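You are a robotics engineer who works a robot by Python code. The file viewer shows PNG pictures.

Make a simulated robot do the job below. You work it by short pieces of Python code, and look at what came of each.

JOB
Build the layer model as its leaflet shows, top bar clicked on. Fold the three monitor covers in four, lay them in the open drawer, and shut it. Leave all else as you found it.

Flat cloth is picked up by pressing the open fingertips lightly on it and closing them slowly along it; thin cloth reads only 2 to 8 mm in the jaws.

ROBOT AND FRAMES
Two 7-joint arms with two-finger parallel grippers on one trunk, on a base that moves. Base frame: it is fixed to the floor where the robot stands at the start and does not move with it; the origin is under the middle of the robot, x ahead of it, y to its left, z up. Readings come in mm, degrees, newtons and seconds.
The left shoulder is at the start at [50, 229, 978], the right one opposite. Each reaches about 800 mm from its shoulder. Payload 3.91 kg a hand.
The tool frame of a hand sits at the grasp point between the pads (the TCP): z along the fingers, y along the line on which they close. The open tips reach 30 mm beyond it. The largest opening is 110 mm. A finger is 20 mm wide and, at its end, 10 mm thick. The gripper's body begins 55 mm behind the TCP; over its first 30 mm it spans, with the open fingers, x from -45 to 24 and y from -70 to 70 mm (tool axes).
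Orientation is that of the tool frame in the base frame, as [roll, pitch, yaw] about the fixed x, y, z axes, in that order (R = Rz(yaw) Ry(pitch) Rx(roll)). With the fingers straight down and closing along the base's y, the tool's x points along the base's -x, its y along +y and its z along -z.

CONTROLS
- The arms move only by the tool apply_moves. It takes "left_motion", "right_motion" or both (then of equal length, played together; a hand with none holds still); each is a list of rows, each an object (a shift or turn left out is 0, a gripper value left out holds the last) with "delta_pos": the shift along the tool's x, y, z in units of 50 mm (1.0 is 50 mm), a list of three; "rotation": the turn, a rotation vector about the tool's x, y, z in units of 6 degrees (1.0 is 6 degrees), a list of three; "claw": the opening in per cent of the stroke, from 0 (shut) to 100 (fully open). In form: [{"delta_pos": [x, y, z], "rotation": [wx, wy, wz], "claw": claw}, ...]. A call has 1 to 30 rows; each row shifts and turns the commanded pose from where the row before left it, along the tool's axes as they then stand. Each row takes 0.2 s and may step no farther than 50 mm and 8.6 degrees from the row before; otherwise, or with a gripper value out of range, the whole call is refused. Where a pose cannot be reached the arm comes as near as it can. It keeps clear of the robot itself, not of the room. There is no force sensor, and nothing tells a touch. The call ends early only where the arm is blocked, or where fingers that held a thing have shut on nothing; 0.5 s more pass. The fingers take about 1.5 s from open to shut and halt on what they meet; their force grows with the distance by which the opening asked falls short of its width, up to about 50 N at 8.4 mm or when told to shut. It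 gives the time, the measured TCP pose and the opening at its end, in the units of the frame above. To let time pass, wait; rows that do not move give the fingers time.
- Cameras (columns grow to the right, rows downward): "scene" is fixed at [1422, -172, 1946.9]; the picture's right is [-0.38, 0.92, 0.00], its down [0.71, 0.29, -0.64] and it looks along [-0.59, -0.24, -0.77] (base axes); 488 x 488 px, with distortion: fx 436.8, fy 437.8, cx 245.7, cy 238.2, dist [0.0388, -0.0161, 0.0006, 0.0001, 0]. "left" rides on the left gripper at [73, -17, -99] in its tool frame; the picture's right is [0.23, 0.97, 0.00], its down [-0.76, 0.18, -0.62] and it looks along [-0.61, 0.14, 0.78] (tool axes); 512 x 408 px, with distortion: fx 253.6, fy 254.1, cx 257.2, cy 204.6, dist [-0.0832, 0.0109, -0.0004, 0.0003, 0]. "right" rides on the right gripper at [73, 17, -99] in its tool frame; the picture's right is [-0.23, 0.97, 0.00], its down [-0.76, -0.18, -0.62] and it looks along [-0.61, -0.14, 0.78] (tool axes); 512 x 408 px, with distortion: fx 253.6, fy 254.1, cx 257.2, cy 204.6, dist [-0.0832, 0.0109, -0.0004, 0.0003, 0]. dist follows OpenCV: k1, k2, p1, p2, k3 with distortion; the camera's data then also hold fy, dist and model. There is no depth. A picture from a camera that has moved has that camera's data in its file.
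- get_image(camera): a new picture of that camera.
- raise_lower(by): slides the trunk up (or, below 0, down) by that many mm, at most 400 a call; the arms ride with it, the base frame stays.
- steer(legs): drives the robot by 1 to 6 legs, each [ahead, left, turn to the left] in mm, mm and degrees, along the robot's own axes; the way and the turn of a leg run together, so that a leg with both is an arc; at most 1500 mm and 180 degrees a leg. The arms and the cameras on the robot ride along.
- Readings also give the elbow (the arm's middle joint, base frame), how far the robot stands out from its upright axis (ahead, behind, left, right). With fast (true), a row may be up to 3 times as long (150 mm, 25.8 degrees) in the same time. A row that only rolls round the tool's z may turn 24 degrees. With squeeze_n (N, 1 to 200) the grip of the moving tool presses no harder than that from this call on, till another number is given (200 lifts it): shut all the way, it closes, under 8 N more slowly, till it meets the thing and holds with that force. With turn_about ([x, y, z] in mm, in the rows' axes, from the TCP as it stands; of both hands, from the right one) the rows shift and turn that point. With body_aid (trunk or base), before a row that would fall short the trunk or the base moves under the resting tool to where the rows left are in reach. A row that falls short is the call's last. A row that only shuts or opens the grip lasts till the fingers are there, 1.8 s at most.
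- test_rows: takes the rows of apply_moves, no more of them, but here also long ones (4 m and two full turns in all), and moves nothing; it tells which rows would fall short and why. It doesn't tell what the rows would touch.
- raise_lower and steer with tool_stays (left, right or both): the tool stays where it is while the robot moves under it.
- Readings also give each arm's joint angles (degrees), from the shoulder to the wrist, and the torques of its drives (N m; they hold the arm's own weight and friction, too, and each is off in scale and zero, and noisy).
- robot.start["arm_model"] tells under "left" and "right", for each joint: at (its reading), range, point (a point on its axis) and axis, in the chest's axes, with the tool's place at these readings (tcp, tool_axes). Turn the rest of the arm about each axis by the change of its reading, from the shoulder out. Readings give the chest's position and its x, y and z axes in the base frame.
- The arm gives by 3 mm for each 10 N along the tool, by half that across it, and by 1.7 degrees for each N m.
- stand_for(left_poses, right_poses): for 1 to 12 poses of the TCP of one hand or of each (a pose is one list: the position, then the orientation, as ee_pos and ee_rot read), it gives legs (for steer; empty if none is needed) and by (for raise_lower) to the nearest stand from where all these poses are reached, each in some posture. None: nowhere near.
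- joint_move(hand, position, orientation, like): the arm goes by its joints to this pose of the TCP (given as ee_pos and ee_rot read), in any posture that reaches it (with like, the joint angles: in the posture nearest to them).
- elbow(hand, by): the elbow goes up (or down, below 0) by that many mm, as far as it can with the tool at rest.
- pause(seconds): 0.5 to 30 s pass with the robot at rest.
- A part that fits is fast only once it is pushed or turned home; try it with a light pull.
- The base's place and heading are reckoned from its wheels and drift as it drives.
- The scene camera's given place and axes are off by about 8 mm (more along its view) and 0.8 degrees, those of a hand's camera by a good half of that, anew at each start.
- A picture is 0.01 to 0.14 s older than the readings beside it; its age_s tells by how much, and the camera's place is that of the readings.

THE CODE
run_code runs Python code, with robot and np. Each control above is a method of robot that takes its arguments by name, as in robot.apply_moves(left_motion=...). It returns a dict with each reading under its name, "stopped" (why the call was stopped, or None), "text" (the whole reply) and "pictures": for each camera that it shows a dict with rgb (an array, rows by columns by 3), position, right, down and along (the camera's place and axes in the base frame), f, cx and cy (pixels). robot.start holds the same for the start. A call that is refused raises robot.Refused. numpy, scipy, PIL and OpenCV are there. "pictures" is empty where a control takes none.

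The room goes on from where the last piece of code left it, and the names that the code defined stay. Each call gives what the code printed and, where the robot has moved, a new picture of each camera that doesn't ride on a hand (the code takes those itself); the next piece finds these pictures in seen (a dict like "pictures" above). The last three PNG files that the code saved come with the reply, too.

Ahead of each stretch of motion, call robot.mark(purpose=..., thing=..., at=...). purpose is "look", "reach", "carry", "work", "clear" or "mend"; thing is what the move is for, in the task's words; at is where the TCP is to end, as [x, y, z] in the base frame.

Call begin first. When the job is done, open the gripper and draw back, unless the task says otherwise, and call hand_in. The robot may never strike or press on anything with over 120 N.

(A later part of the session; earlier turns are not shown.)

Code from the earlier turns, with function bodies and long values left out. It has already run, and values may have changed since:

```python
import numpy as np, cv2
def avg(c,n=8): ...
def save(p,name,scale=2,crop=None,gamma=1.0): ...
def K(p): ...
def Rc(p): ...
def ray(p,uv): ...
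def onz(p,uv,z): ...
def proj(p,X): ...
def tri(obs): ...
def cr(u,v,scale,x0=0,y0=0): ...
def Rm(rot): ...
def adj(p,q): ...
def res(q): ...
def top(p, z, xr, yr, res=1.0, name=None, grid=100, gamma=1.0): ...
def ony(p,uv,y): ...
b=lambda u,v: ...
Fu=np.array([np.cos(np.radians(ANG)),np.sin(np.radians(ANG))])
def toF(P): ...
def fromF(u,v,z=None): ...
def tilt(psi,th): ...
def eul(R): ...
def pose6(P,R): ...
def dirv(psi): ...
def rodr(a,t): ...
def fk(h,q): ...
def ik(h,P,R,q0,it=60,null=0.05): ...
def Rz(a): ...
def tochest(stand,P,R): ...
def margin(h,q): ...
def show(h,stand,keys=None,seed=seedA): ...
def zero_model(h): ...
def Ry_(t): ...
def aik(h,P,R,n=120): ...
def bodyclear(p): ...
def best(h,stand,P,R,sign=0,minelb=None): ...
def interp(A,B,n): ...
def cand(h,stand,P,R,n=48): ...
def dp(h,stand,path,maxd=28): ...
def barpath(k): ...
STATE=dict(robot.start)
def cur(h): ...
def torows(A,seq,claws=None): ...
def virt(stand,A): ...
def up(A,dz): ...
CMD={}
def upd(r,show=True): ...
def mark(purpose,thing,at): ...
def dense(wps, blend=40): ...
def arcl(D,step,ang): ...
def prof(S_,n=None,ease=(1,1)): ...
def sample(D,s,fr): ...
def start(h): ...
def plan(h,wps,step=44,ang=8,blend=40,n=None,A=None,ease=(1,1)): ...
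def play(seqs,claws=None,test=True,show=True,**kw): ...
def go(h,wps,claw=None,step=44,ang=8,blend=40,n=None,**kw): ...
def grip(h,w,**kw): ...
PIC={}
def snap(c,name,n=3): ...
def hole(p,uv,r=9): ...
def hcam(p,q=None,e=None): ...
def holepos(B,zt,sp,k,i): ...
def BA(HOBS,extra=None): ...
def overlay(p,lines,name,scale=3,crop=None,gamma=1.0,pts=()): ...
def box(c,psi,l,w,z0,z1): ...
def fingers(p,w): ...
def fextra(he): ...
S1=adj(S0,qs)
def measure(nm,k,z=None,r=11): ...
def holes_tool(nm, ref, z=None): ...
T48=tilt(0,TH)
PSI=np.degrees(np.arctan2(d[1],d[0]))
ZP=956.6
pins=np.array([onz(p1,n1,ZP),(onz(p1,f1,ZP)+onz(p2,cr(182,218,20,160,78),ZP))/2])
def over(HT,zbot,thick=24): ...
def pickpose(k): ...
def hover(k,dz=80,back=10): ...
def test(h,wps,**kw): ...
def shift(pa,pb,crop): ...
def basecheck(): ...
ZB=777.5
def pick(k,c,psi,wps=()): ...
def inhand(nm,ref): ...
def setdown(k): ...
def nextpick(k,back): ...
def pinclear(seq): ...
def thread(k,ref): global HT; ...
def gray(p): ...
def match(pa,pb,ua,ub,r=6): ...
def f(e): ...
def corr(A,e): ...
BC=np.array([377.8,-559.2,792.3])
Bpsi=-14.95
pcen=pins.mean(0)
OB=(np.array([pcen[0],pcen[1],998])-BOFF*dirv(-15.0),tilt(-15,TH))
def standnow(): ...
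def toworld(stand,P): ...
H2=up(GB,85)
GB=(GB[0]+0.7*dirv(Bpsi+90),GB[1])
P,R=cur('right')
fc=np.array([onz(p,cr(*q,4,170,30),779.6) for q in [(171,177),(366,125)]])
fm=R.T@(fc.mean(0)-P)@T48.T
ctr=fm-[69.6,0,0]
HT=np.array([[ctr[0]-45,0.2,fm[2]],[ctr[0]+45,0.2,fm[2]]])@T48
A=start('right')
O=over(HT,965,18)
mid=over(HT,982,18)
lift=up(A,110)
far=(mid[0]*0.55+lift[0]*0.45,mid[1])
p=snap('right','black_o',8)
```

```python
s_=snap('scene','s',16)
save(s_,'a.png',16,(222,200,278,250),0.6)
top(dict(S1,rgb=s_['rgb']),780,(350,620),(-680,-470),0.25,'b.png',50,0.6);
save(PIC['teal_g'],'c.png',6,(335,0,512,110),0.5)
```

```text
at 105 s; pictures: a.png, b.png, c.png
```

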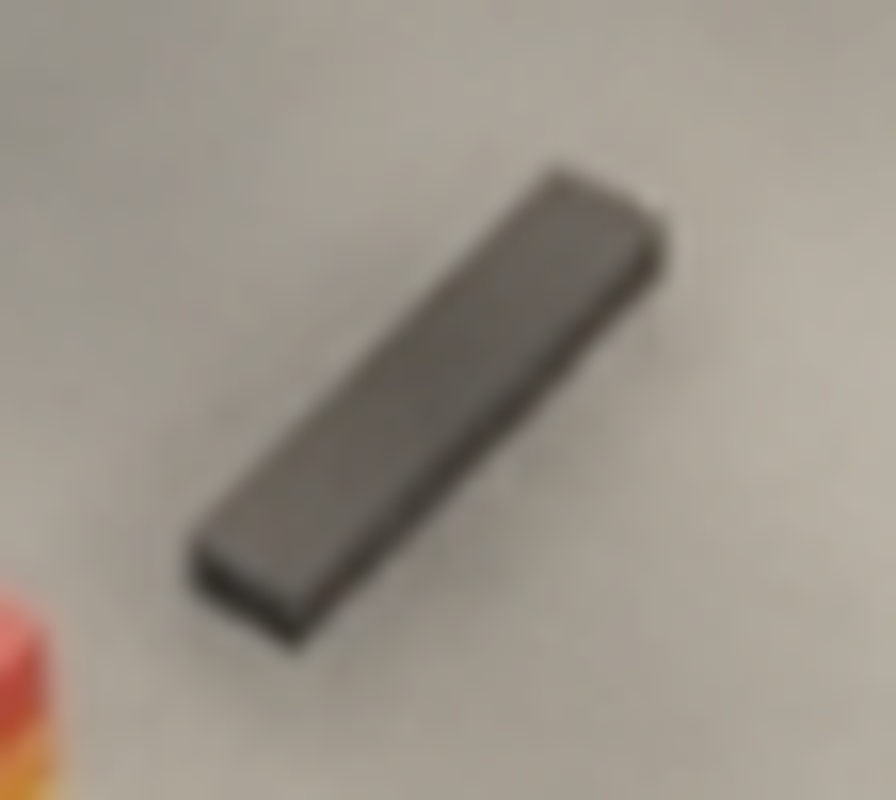

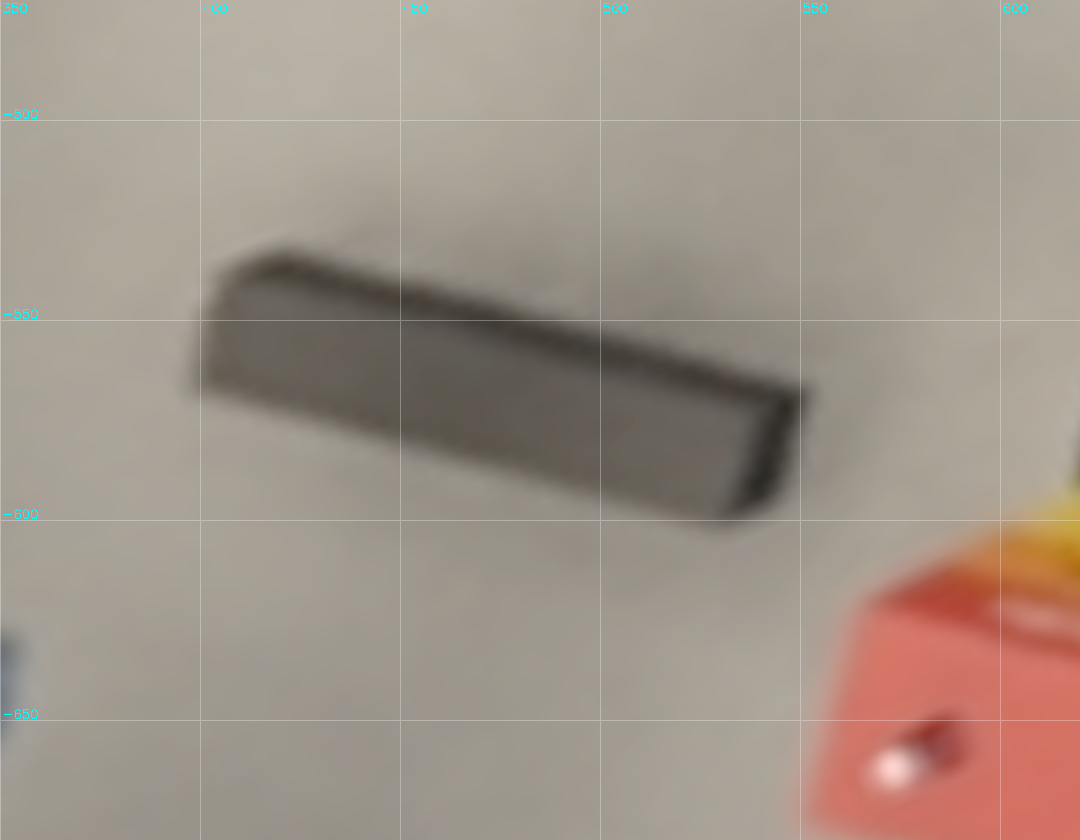

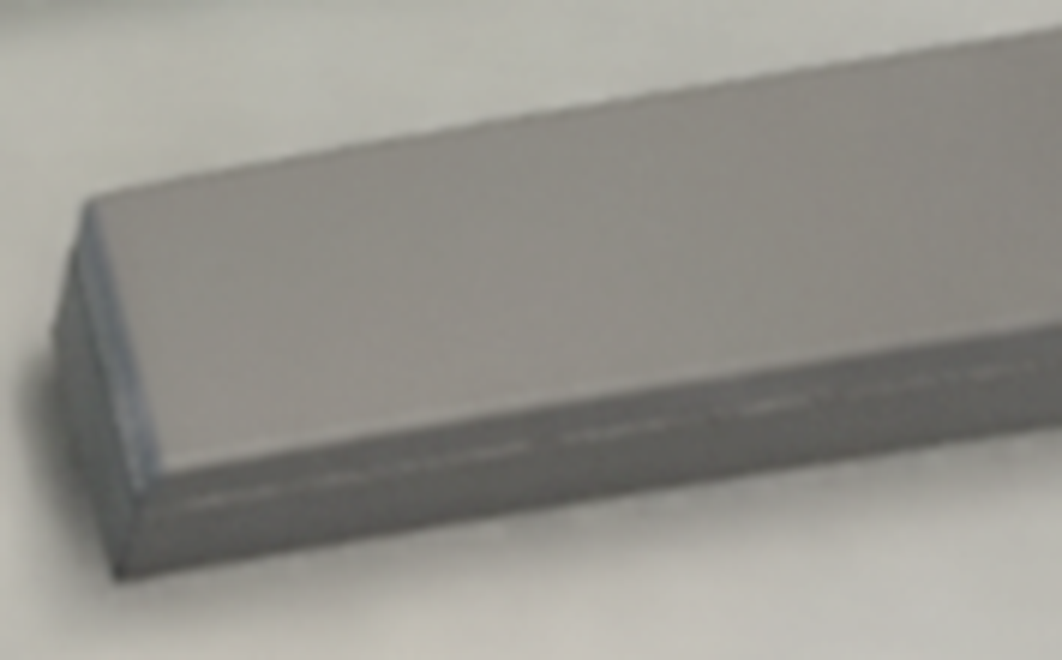

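```python
TB=14; T14=tilt(0,TB)
BC=np.array([467.5,-570.0,793.6]); Bpsi=-14.4; BOFF=7
GB=(BC-BOFF*dirv(Bpsi),tilt(Bpsi,TB))
mark('mend','top bar',GB[0])
go('right',[up(GB,55)],claw=52)
p=snap('right','black_h2',4); overlay(hcam(p),box(BC,Bpsi,139,31,762,780),'a.png',3,(130,0,400,300),gamma=0.7)
```

```text
t 107.3 right [ 460.9 -568.6  849. ] err [ 0.2 -0.3  0.4] [ 0.  -0.2 -0.2] grip 52.2 q [  36.   71.  -67.  103.   52.  -60. -111.] chest z 1250.5
at 107 s; pictures: scene, a.png
```

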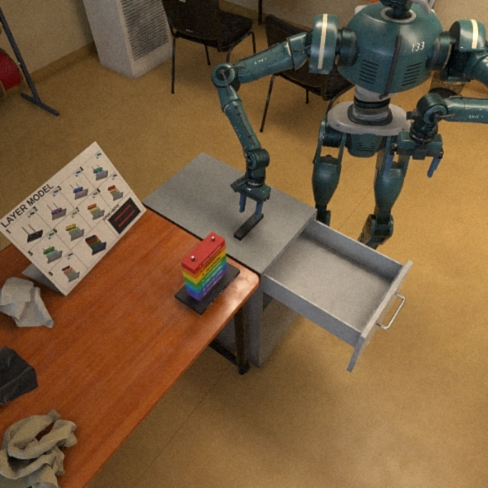

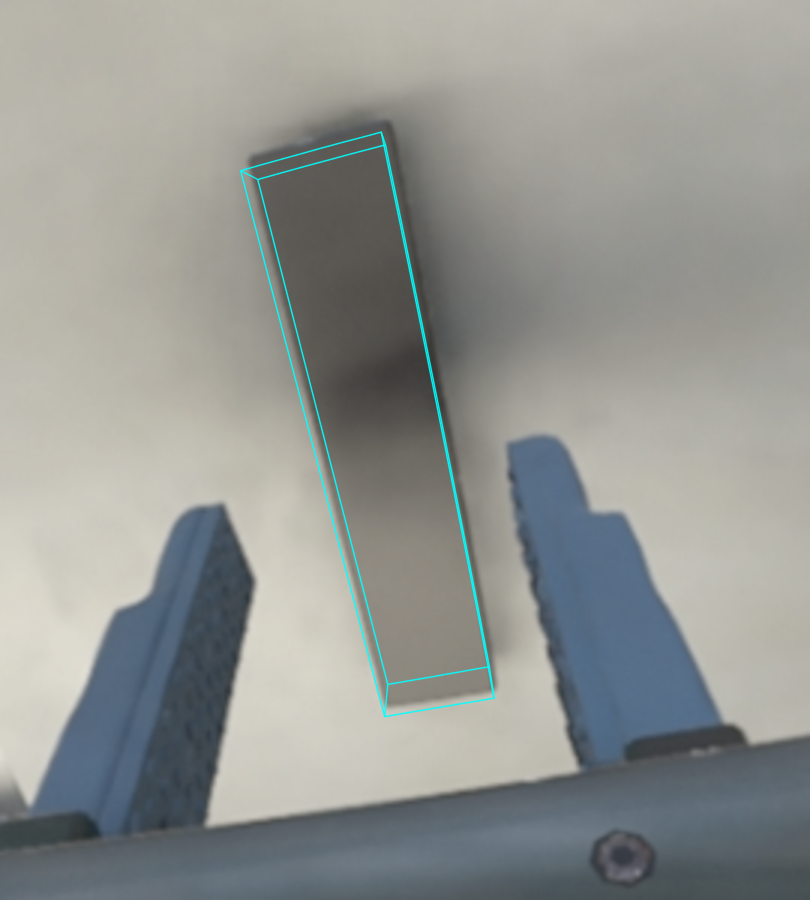

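```python
p=hcam(PIC['black_h2'])
C=np.array([onz(p,cr(*q,3,130,0),779.6) for q in [(248,157),(391,119),(495,691),(385,707)]]); print(C,[np.linalg.norm(C[i]-C[(i+1)%4]).round(1) for i in range(4)])
Bpsi=np.degrees(np.arctan2(*(C[0]+C[1]-C[2]-C[3])[1::-1])); BC=C.mean(0); BC[2]=793.2; print(BC,Bpsi)
GB=(BC-BOFF*dirv(Bpsi),tilt(Bpsi,TB))
go('right',[GB],step=25)
grip('right',0,squeeze_n=25)
p=snap('right','black_c2',6); overlay(hcam(p),box(BC,Bpsi,139,31,762,780),'a.png',3,(130,0,400,300),gamma=0.7)
go('right',[up(GB,25)],step=25)
p=snap('right','black_l',6); save(p,'b.png',3,(130,0,400,300),0.7)
```

```text
[[ 540.1 -575.   779.6]
 [ 532.1 -605.3  779.6]
 [ 397.9 -568.8  779.6]
 [ 406.4 -539.1  779.6]] [np.float64(31.3), np.float64(139.1), np.float64(30.9), np.float64(138.5)]
[ 469.1 -572.1  793.2] -15.10246618935607
t 108.5 right [ 462.3 -570.8  794.2] err [-0.1 -0.5  1. ] [ 0.1 -0.1  0.1] grip 52.2 q [  33.   66.  -69.   94.   49.  -55. -111.] chest z 1250.5
t 110.0 right [ 462.3 -570.8  794.3] err [-0.1 -0.5  1.1] [ 0.1 -0.1  0.1] grip 31.4 q [  33.   66.  -69.   94.   49.  -55. -111.] chest z 1250.5
t 111.4 right [ 462.8 -570.9  819.2] err [ 0.4 -0.6  1. ] [ 0.1 -0.1  0.1] grip 31.4 q [  34.   68.  -68.   98.   50.  -57. -111.] chest z 1250.5
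at 111 s; pictures: scene, a.png, b.png
```

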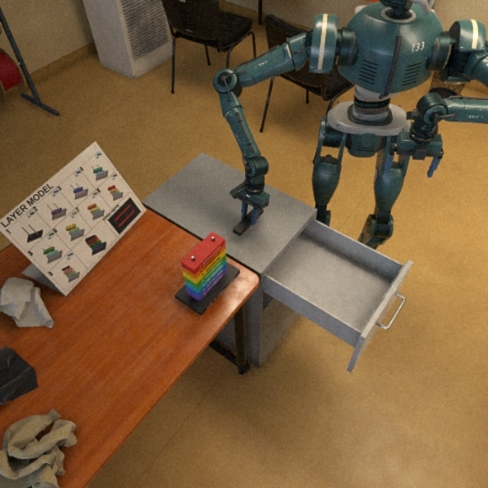

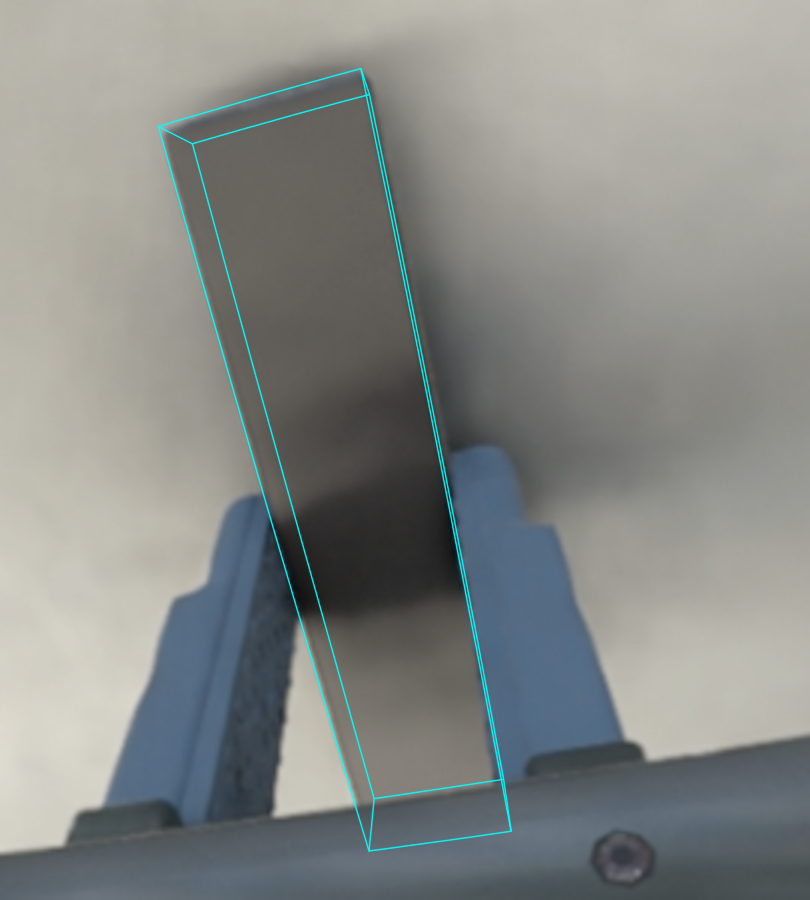

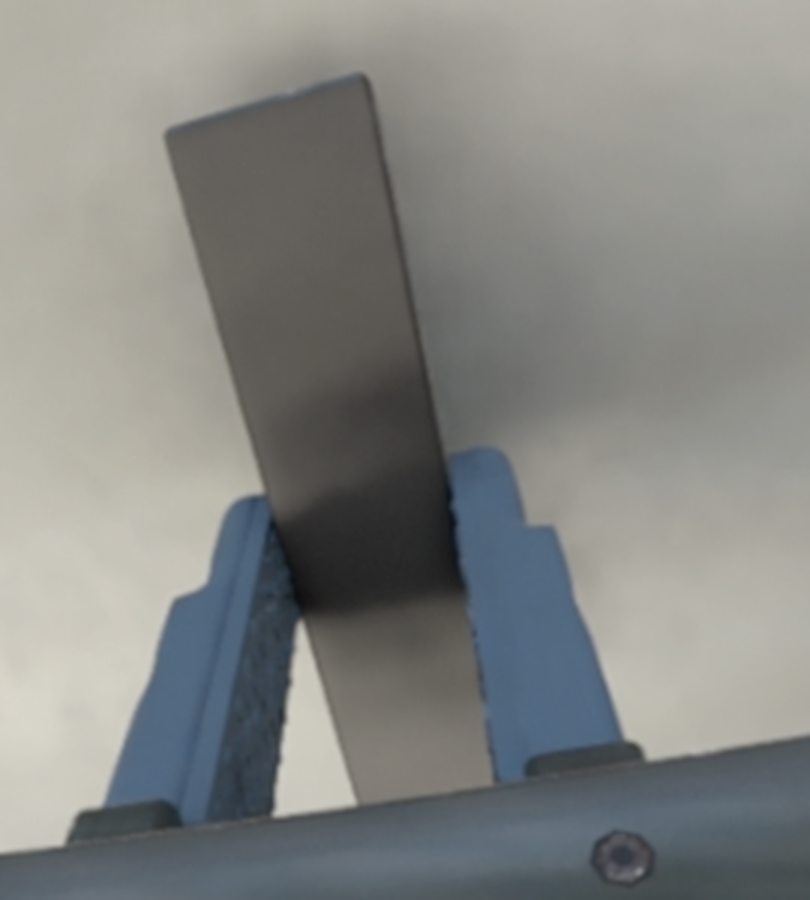

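```python
def creep(a,c):
    return [np.round(match(PIC[a],PIC[c],cr(*q,3,130,0),cr(*q,3,130,0),7)[0]-cr(*q,3,130,0),2).tolist() for q in [(165,132),(367,73)]]
print(creep('black_l','black_c2'))
mark('carry','top bar',[pcen[0],pcen[1],978])
A=start('right'); go('right',[(np.array([A[0][0]+10,A[0][1]-14,1005]),A[1])],step=40)
snap('right','black_l2',4); print(creep('black_l','black_l2'))
```

```text
[[0.0, 0.12], [0.12, -0.25]]
t 113.2 right [ 471.8 -584.6 1006.1] err [-0.6 -0.3  1.1] [ 0.1 -0.1 -0.1] grip 31.4 q [  48.   82.  -56.  114.   70.  -78. -118.] chest z 1250.4
[[0.0, 0.62], [0.0, 0.75]]
at 113 s; pictures: scene
```

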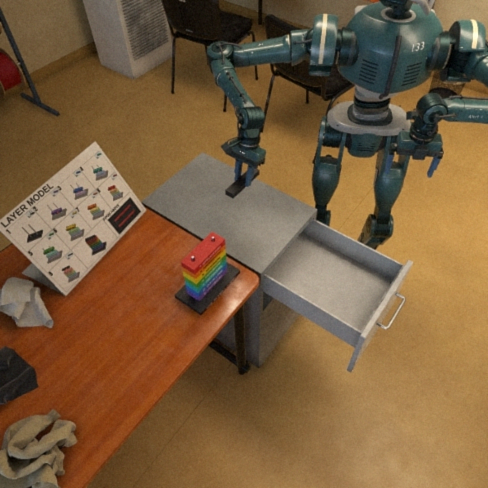

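```python
s_=snap('scene','s',8); sc=dict(S1,rgb=s_['rgb']); sn=standnow()
L=[]
for y in (-130,130):
    for x in (0,100,200):
        L.append([toworld((*sn[:3],0),np.array([x,y,z])) for z in (300,600,900)])
    for z in (300,600,900): L.append([toworld((*sn[:3],0),np.array([x,y,z])) for x in (0,200)])
overlay(sc,L,'a.png',6,(285,80,445,260),0.7)
for dx in (50,70,90,110):
    st2=(sn[0]+dx*Fu[0],sn[1]+dx*Fu[1],sn[2],sn[3]); print(dx,best('right',st2,np.array([741,-598,972.]),tilt(-15,14),sign=-1)[1],best('right',st2,np.array([741,-598,1005.]),tilt(-15,14),sign=-1)[1])
```

```text
50 [  93.1   38.7 -128.9   39.6  114.9  -56.8 -153.4] [  97.2   40.3 -127.7   42.5  112.3  -60.2 -152.1]
70 [  94.7   44.4 -124.5   51.   105.   -56.8 -145.6] [  98.4   45.8 -123.1   53.2  103.3  -60.7 -145. ]
90 [  94.2   49.4 -118.9   60.1   96.3  -58.4 -139.3] [  97.6   50.8 -117.3   62.    95.3  -62.7 -139.2]
110 [  94.3   53.3 -116.6   67.8   91.   -59.5 -134.2] [  97.6   54.7 -114.9   69.6   90.6  -64.  -134.5]
at 113 s; pictures: a.png
```

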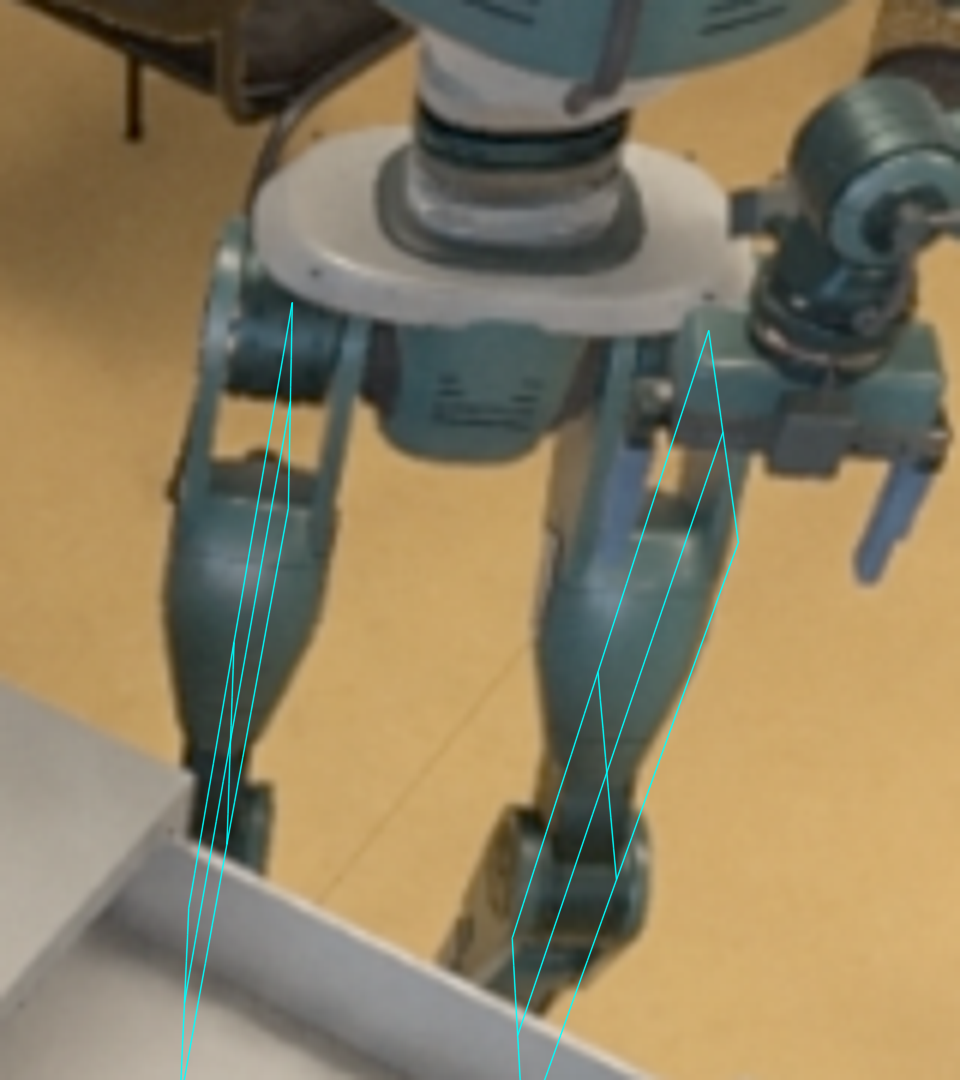

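```python
r=upd(robot.steer(legs=[[57,-30,0]])); CMD.clear(); print(r['robot x, y, heading'],r['chest position'])
TOFF=6.6   # bar centre ahead of the TCP
V=(np.array([pcen[0],pcen[1],1000])-TOFF*dirv(-15)+52*dirv(-105),tilt(-15,TB))
go('right',[V],step=40)
p=snap('right','black_v',8); overlay(hcam(p),box(pins.mean(0),-15.0,140,50,ZB+24*6,ZB+24*7)[:1],'a.png',3,(0,0,400,300),0.7,pts=pins); print(creep('black_l','black_v'))
```

```text
t 116.5 stopped stopped in leg 1: the robot was blocked (the scanner: something stands in the base's way); the commanded pose is now the measured one
  left [384.9, -113.1, 1097.5] [179.8, -0.1, -165.6] grip 109.9 q [ 88.  28. -81. 107.  91. -98.  78.]
  right [506.2, -591.9, 1005.1] [-179.9, -14.1, -15.2] grip 31.4 q [  48.   82.  -56.  114.   69.  -78. -118.]
[5.5, -282.8, 14.2] [3.8, -284.5, 1250.6]
t 118.4 right [ 727.8 -647.6 1000.3] err [-0.4  0.9  0.3] [ 0.2  0.3 -0.3] grip 31.4 q [  72.   42.  -55.   33.   60.  -78. -163.] chest z 1250.6
[[-0.12, 0.88], [0.25, 0.88]]
at 118 s; pictures: scene, a.png
```

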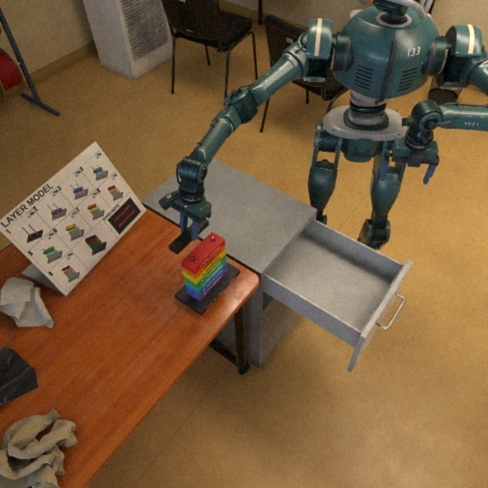

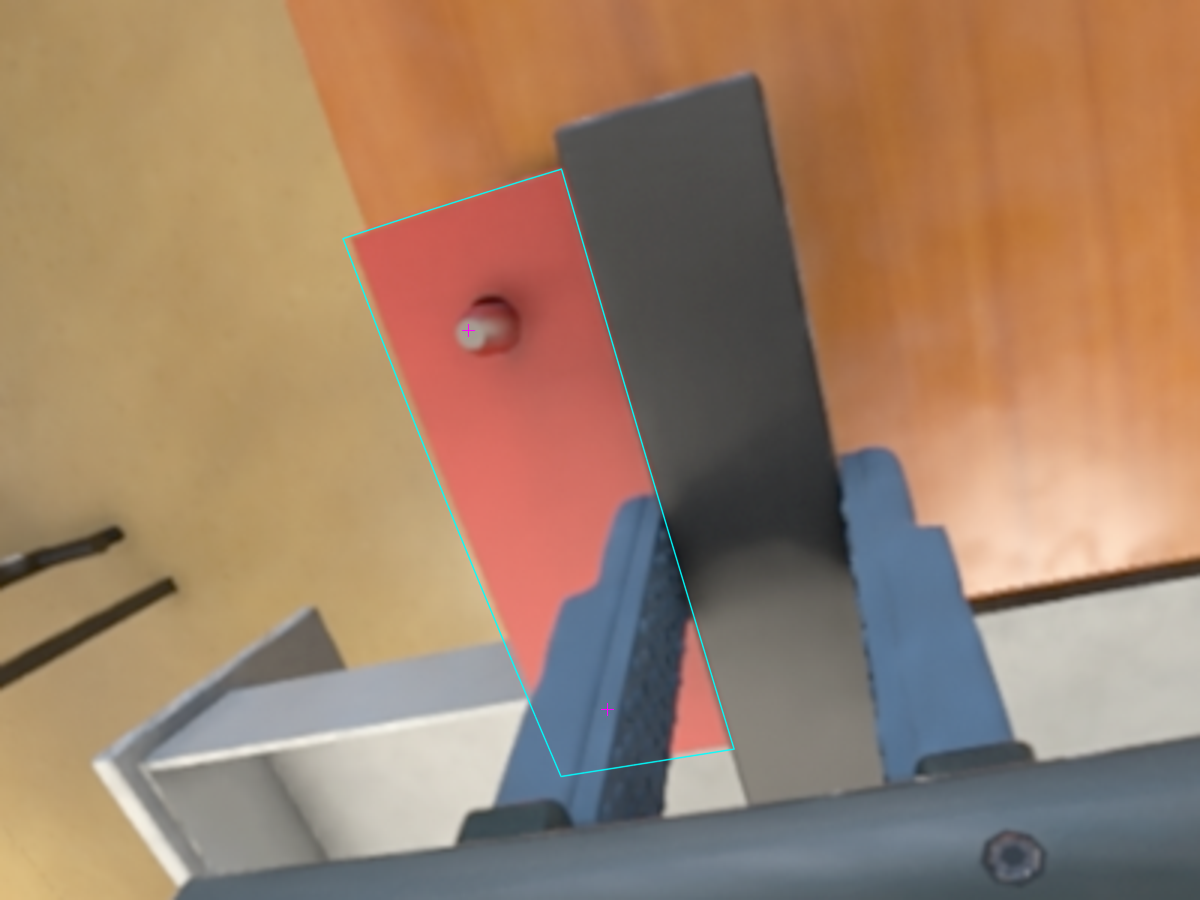

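```python
p=hcam(PIC['black_v']); P,R=cur('right')
fp=onz(p,cr(472,334,3),ZP); print(fp-pins[1])
e_=[onz(p,cr(*q,3),945.5) for q in [(350,238),(510,640)]]; print('red edge',np.degrees(np.arctan2(*(e_[0]-e_[1])[1::-1])),[(x-pins[0])@dirv(75) for x in e_])
Hh=R@T14.T
zt_=P[2]-14.7+ (Hh@[76,0,0])[2]
fc=np.array([Hh.T@(onz(p,cr(*q,3),zt_)-P) for q in [(556,131),(758,73)]]); print(fc,np.linalg.norm(fc[0]-fc[1]))
nc=np.array([Hh.T@(onz(p,cr(*q,3),P[2]-14.7)-P) for q in [(749,803),(884,782)]]); print(nc)
pinsB=pins+(fp-pins[1])*[1,1,0]
bc=np.array([fc[:,0].mean()-69.5,(fc[:,1].mean()+nc[:,1].mean())/2,-14.7]); yawin=np.degrees(np.arctan2(fc[:,1].mean()-nc[:,1].mean(),fc[:,0].mean()-nc[:,0].mean())); print(bc,yawin)
def overB(zbot):
    ps=-15.03-yawin*0.7; c=pinsB.mean(0).copy(); c[2]=zbot+18
    return (c-Rz(ps)@bc,tilt(ps,TB))
print(test('right',[overB(965),overB(935)]))
```

```text
[-1.  -0.4  0. ]
red edge -14.864460306875387 [np.float64(23.40631591243418), np.float64(23.177758630801666)]
[[ 75.6  14.9 -14.7]
 [ 75.6 -16.1 -14.7]] 30.994023986933637
[[-50.1  15.3 -15. ]
 [-49.9 -13.3 -14.9]]
[  6.1   0.2 -14.7] -0.7134583065268556
every row is in reach
at 118 s; pictures: scene
```

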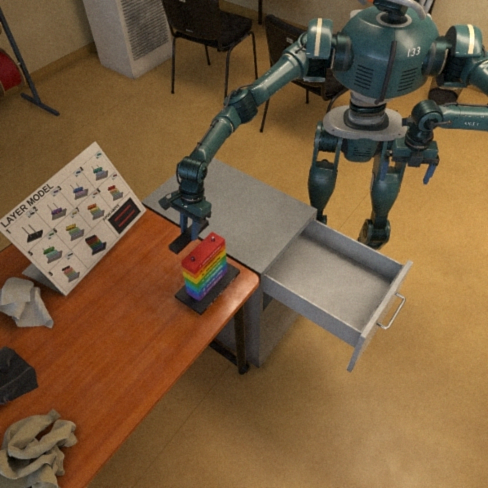

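```python
bc=np.array([6.1,-0.4,-14.7]); yawin=-0.2
go('right',[overB(965)])
go('right',[overB(948)],step=7)
p=snap('right','black_d',6); overlay(hcam(p),box(pinsB.mean(0),-15.0,140,48,ZB+24*6,ZB+24*7)[:1],'a.png',3,(100,0,400,300),0.7); print(creep('black_l','black_d'),STATE['right_joint torques'])
```

```text
t 119.6 right [ 741.2 -598.1  997.9] err [-0.   0.3  0.2] [0.1 0.2 0.1] grip 31.4 q [  74.   36.  -56.   30.   58.  -78. -160.] chest z 1250.6
t 121.0 right [ 741.3 -598.8  980.9] err [ 0.1 -0.4  0.2] [0.1 0.2 0.1] grip 31.4 q [  73.   35.  -56.   28.   58.  -75. -161.] chest z 1250.6
[[0.12, 0.88], [0.5, 1.0]] [16.46, 1.96, 2.45, 2.8, -0.16, 0.22, 0.02]
at 121 s; pictures: scene, a.png
```

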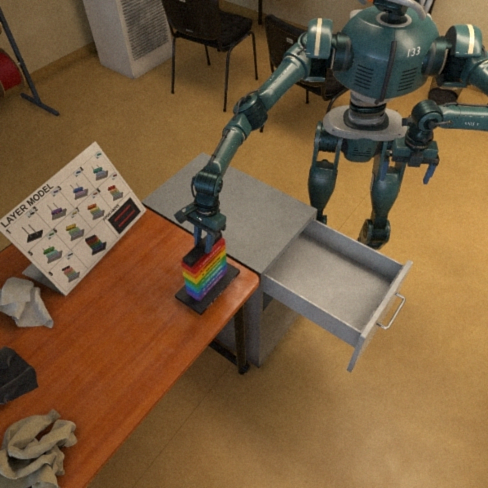

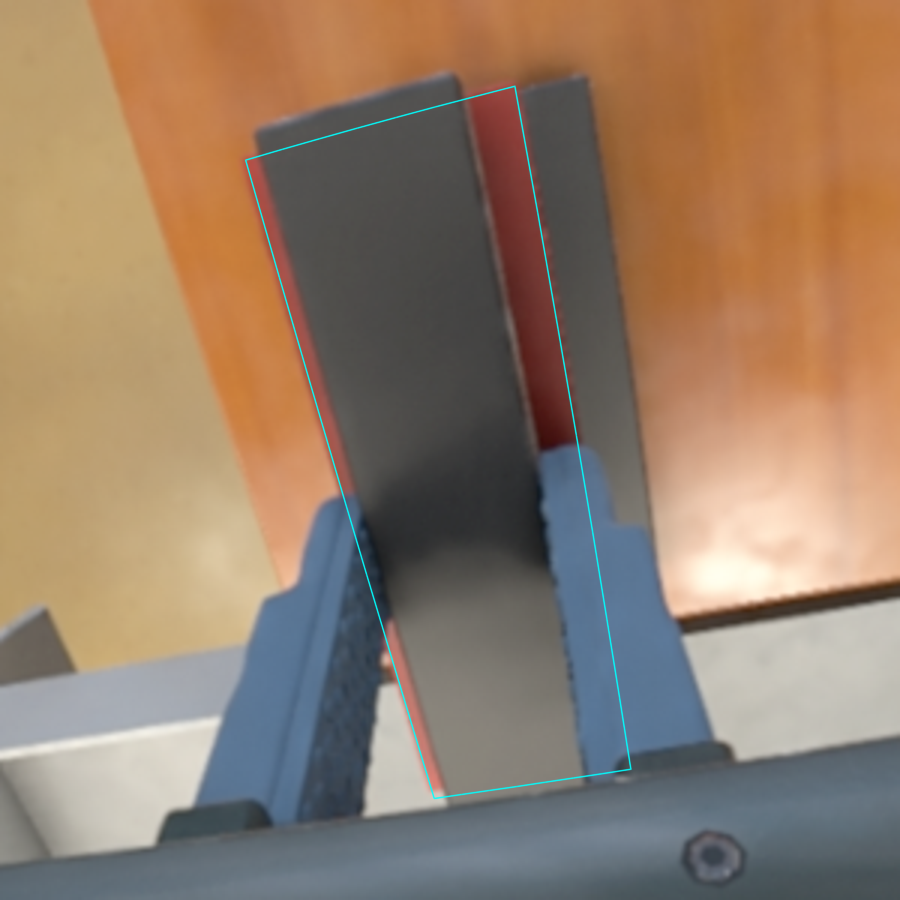

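```python
mark('work','top bar',overB(945)[0])
for zb in (944,940):
    go('right',[overB(zb)],step=7,squeeze_n=40)
    snap('right','black_p',3); print('   bottom at %.1f'%(cur('right')[0][2]-32.7),creep('black_l','black_p'),STATE['right_joint torques'])
save(PIC['black_p'],'a.png',3,(100,0,400,300),0.7)
```

```text
t 121.6 right [ 741.2 -598.8  980.7] err [-0.  -0.4  4. ] [0.1 0.2 0.1] grip 31.4 q [  73.   34.  -56.   27.   58.  -75. -161.] chest z 1250.8
   bottom at 948.0 [[0.12, 0.88], [0.5, 1.0]] [12.37, 1.28, 1.86, 1.7, -0.02, 0.21, -0.03]
t 122.2 right [ 741.1 -598.7  980.7] err [-0.1 -0.3  8. ] [0.  0.1 0.1] grip 31.4 q [  73.   34.  -56.   27.   58.  -75. -162.] chest z 1250.8
   bottom at 948.0 [[0.12, 0.75], [0.62, 0.88]] [9.72, 0.45, 1.38, 1.18, 0.16, 0.17, 0.03]
at 122 s; pictures: scene, a.png
```

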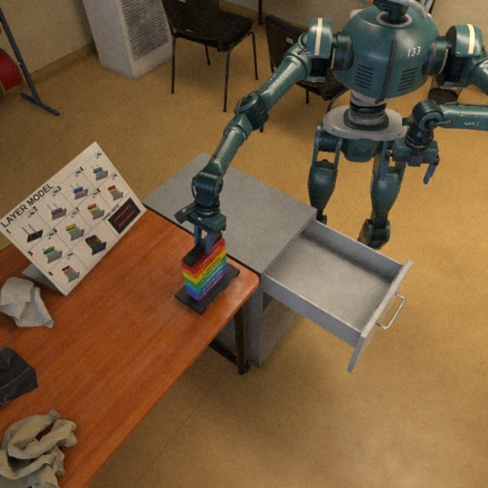

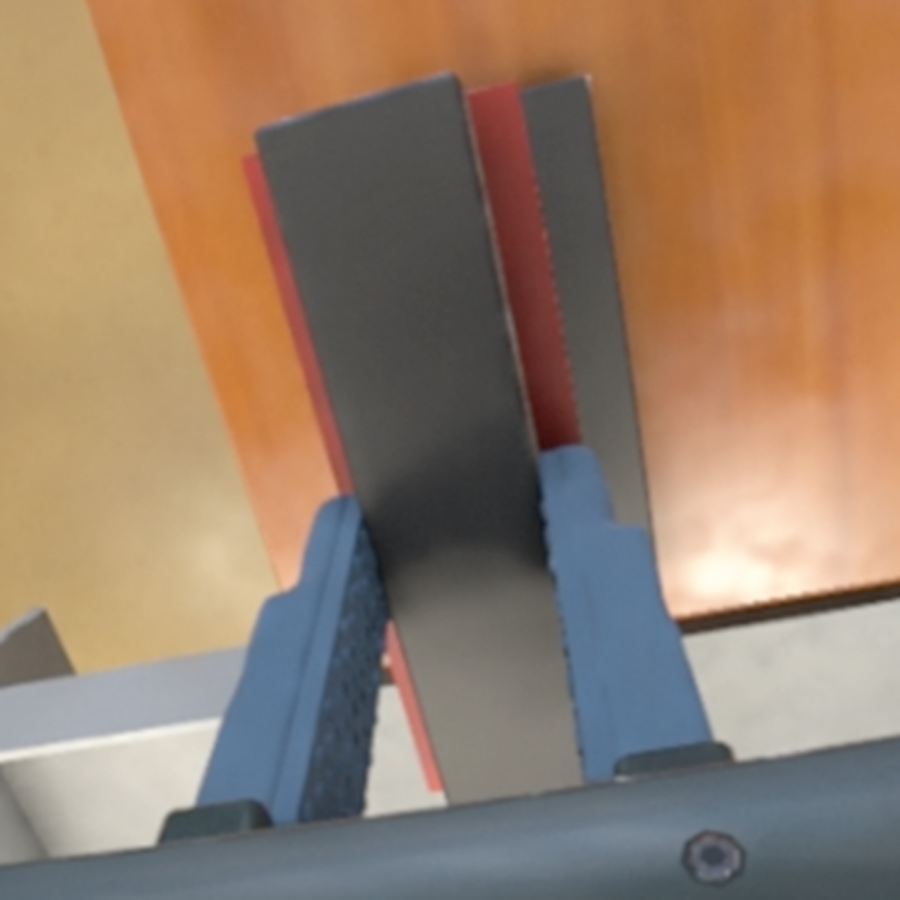

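```python
for zb in (936,932,929):
    go('right',[overB(zb)],step=7)
    snap('right','black_p',3); zb_=cur('right')[0][2]-32.7; print('   bottom at %.1f'%zb_,creep('black_l','black_p'),STATE['right_joint torques'])
    if zb_<946.8: break
save(PIC['black_p'],'a.png',3,(100,0,400,300),0.7)
```

```text
t 122.8 right [ 741.  -598.4  980.6] err [-0.2 -0.  11.9] [-0.   0.   0.1] grip 31.4 q [  73.   34.  -56.   26.   58.  -75. -162.] chest z 1250.6
   bottom at 947.9 [[0.12, 0.75], [0.5, 1.0]] [6.53, -0.47, 0.76, 0.45, 0.41, -0.14, -0.05]
t 123.4 right [ 741.  -597.9  980.3] err [-0.2  0.5 15.6] [-0.1 -0.4  0.1] grip 31.4 q [  73.   34.  -56.   27.   57.  -74. -161.] chest z 1250.7
   bottom at 947.6 [[0.38, 0.62], [0.25, 0.75]] [2.86, -1.05, 0.03, -0.35, 0.47, -0.13, 0.05]
t 124.0 right [ 741.1 -597.8  980.1] err [-0.1  0.6 18.4] [-0.1 -0.7  0. ] grip 31.4 q [  72.   34.  -56.   27.   57.  -74. -161.] chest z 1250.7
   bottom at 947.4 [[0.62, 1.12], [0.38, 1.0]] [0.2, -1.37, -0.34, -1.02, 0.64, -0.32, -0.07]
at 124 s; pictures: scene, a.png
```

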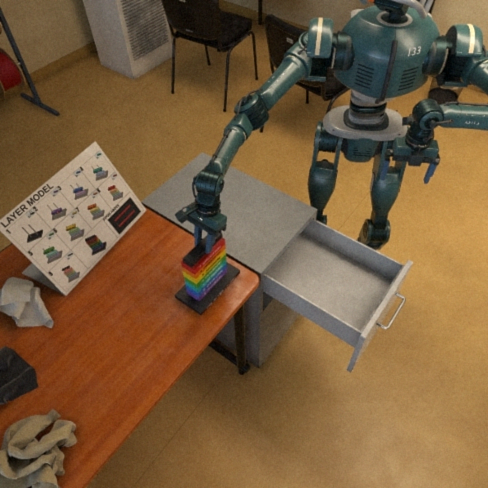

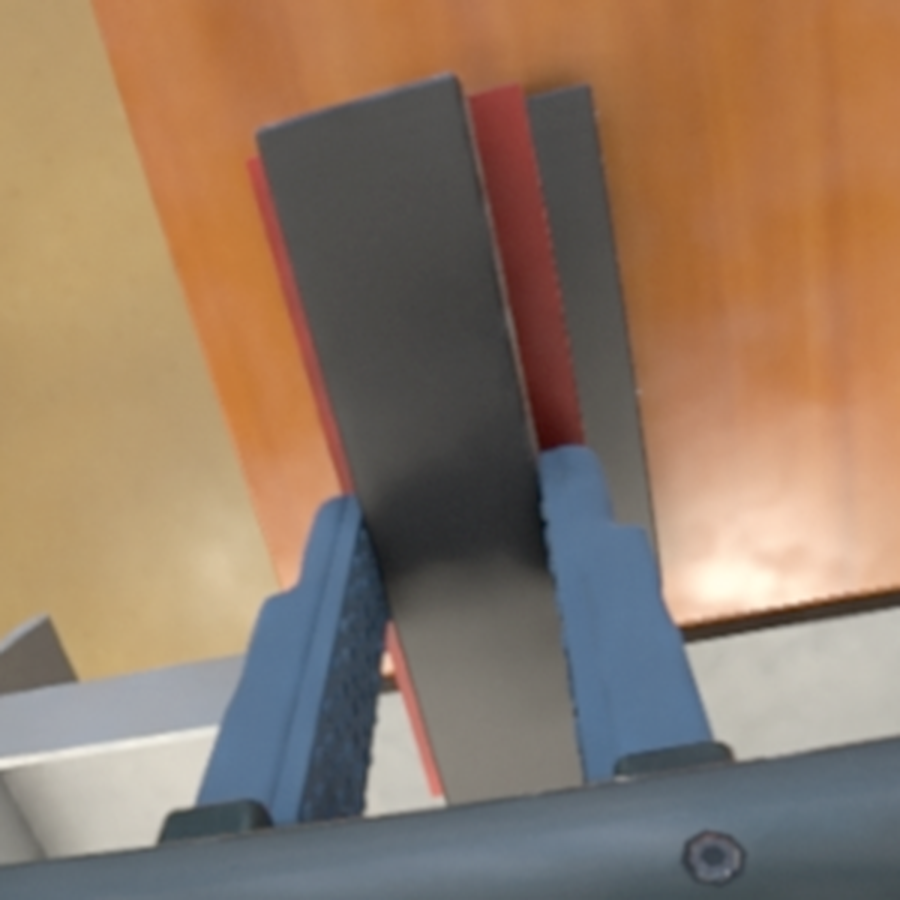

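```python
def force(h,tau0,tau1):
    q=np.array(STATE[h+'_joint angles']); p,R,pts,axs=fk(h,q); J=np.cross(axs,(p-pts)/1000)
    F,res_,_,_=np.linalg.lstsq(J,np.array(tau1)-np.array(tau0),rcond=None); print('per joint Fz',np.round((np.array(tau1)-np.array(tau0))/J[:,2],1),np.round(J[:,2],2).tolist()); return Rz(standnow()[2])@F
tau0=[16.46, 1.96, 2.45, 2.8, -0.16, 0.22, 0.02]
print(force('right',tau0,STATE['right_joint torques']))
# red layer's apparent width -> its depth below the camera
def edgefit(p,a,c,ch,half=4,n=25):
    im=p['rgb'].astype(np.float32); g=ch(im); a,c=np.array(a),np.array(c); d=(c-a)/np.linalg.norm(c-a); nn=np.array([-d[1],d[0]]); out=[]
    for t in np.linspace(0,1,n):
        o=a+(c-a)*t; s=np.linspace(-half,half,8*half+1); pts=o+s[:,None]*nn
        v=cv2.remap(g,pts[None,:,0].astype(np.float32),pts[None,:,1].astype(np.float32),cv2.INTER_CUBIC)[0]; dv=np.abs(np.gradient(v))**2
        out.append(o+nn*(dv*s).sum()/dv.sum())
    return np.array(out)
redch=lambda im:im[...,1].copy()
for nm,z,segs in (('red_c',None,None),('black_d',None,None)): save(PIC[nm],'a.png' if nm=='red_c' else 'b.png',6,(170,0,330,150))
```

```text
per joint Fz [ -27.6  -42.9  -21.6  -23.7  -54.7  -12.  9098.3] [0.59, 0.08, 0.13, 0.16, -0.01, 0.05, -0.0]
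[  3.9   1.3 -29.2]
at 124 s; pictures: a.png, b.png
```

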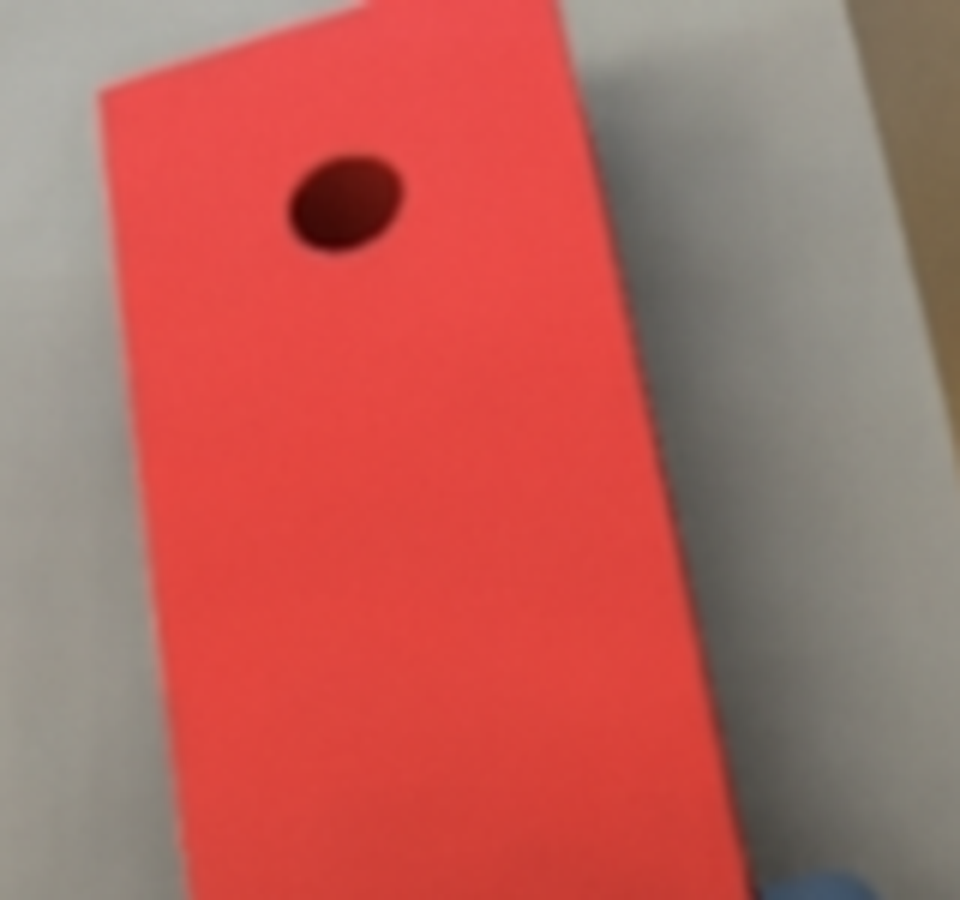

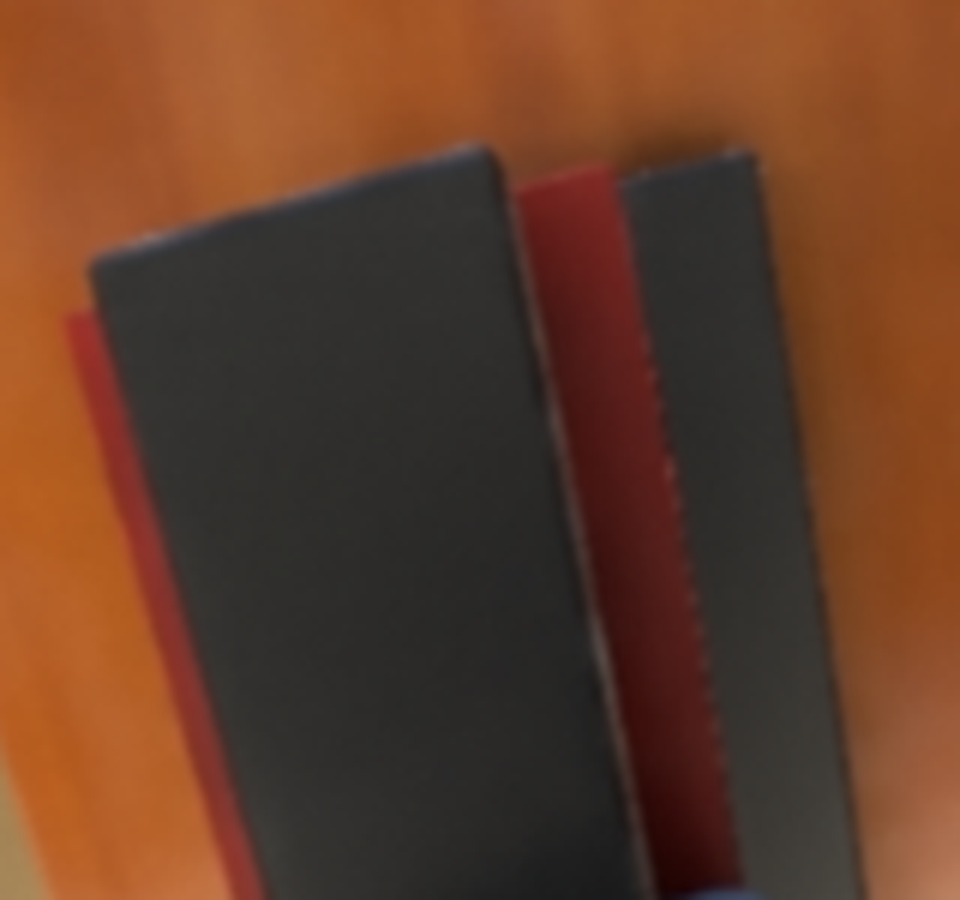

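```python
p=hcam(PIC['black_d']); P,R=p['P'],p['R']
overlay(p,[],'a.png',12,(225,245,275,285))
for z in (944,946,948):
    a,c,d=onz(p,cr(66,315,6,170,0),z),onz(p,cr(612,161,6,170,0),z),onz(p,cr(428,791,3,100,0),z); print(z,np.linalg.norm(a-c).round(1),np.linalg.norm(a-d).round(1))
p=hcam(PIC['red_c']); Hh=p['R']@T48.T; z=p['P'][2]-5.25
a,c,d=onz(p,cr(98,92,6,170,0),z),onz(p,cr(556,0,6,170,0),z),onz(p,cr(750,890,6,170,0),z); u_=(c-d)/np.linalg.norm(c-d); print('red width',np.linalg.norm(np.cross(a-d,u_)))
```

```text
944 49.2 139.6
946 48.5 137.7
948 47.9 135.8
red width 49.43653016930697
at 124 s; pictures: a.png
```

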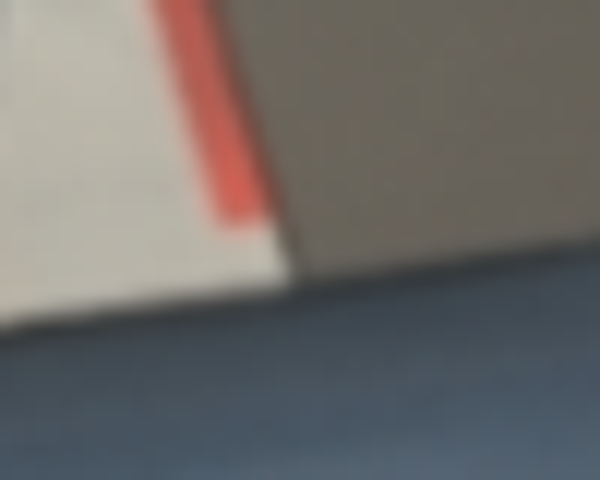

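```python
for zb in (926,923,920,917):
    r=go('right',[overB(zb)],step=7,squeeze_n=50)
    snap('right','black_p',3); zb_=cur('right')[0][2]-32.7; cp=creep('black_l','black_p'); print('   bottom at %.1f'%zb_,cp,STATE['right_joint torques'], 'F~%.0f'%((tau0[0]-STATE['right_joint torques'][0])/0.59))
    if zb_<945.8 or r is None or r['stopped']: break
save(PIC['black_p'],'a.png',3,(100,0,400,300),0.7)
```

```text
t 124.8 right [ 740.5 -598.4  979.1] err [-0.7 -0.  20.4] [-0.1 -0.9  0. ] grip 31.1 q [  72.   34.  -55.   27.   57.  -74. -161.] chest z 1250.6
   bottom at 946.4 [[0.75, 0.88], [0.12, 0.75]] [-0.81, -2.06, -1.02, -1.32, 0.8, -0.33, 0.04] F~29
t 125.4 right [ 740.5 -598.4  979.1] err [-0.7 -0.  23.4] [-0.2 -1.   0. ] grip 31.1 q [  72.   34.  -55.   26.   57.  -74. -162.] chest z 1250.7
   bottom at 946.4 [[0.75, 0.88], [0.12, 0.75]] [-2.8, -2.8, -1.11, -1.7, 0.83, 0.16, -0.01] F~33
t 125.9 right [ 740.5 -598.4  979.1] err [-0.7 -0.  26.4] [-0.2 -1.1  0. ] grip 31.1 q [  73.   34.  -55.   26.   57.  -73. -162.] chest z 1250.5
   bottom at 946.4 [[0.75, 1.0], [0.12, 0.75]] [-5.47, -3.69, -1.28, -2.07, 1.03, 0.29, 0.0] F~37
t 126.4 right [ 740.4 -598.4  979. ] err [-0.8 -0.  29.3] [-0.2 -1.3  0. ] grip 31.1 q [  73.   34.  -55.   26.   57.  -73. -162.] chest z 1250.5
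   bottom at 946.3 [[1.0, 1.0], [0.12, 0.88]] [-7.99, -4.33, -1.55, -2.51, 1.11, 0.43, 0.01] F~41
at 126 s; pictures: scene, a.png
```

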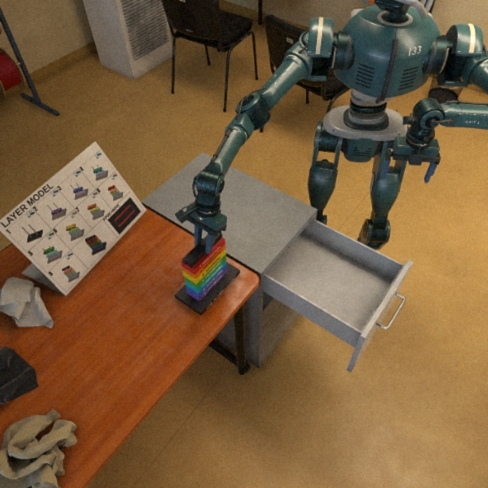

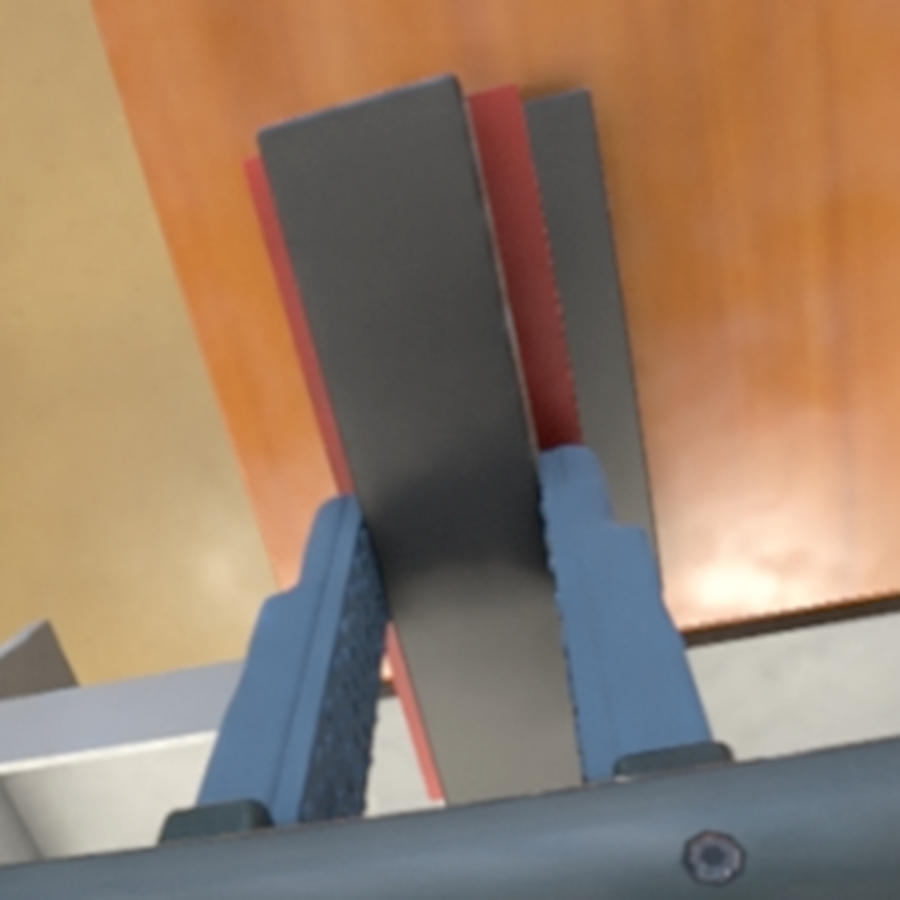

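```python
go('right',[overB(946.4),overB(951.5)],step=12,blend=0)
snap('right','black_q',4); print('   bottom at %.1f'%(cur('right')[0][2]-32.7),creep('black_l','black_q'),STATE['right_joint torques'])
save(PIC['black_q'],'a.png',3,(100,0,400,300),0.7)
```

```text
t 127.7 right [ 740.9 -598.4  979.2] err [-0.3 -0.  -5. ] [-0.2 -0.4  0.1] grip 31.1 q [  72.   36.  -55.   31.   57.  -75. -159.] chest z 1250.1
   bottom at 946.5 [[0.62, 1.0], [0.25, 0.62]] [22.52, 3.38, 3.99, 4.18, -0.36, 0.65, -0.04]
at 128 s; pictures: scene, a.png
```

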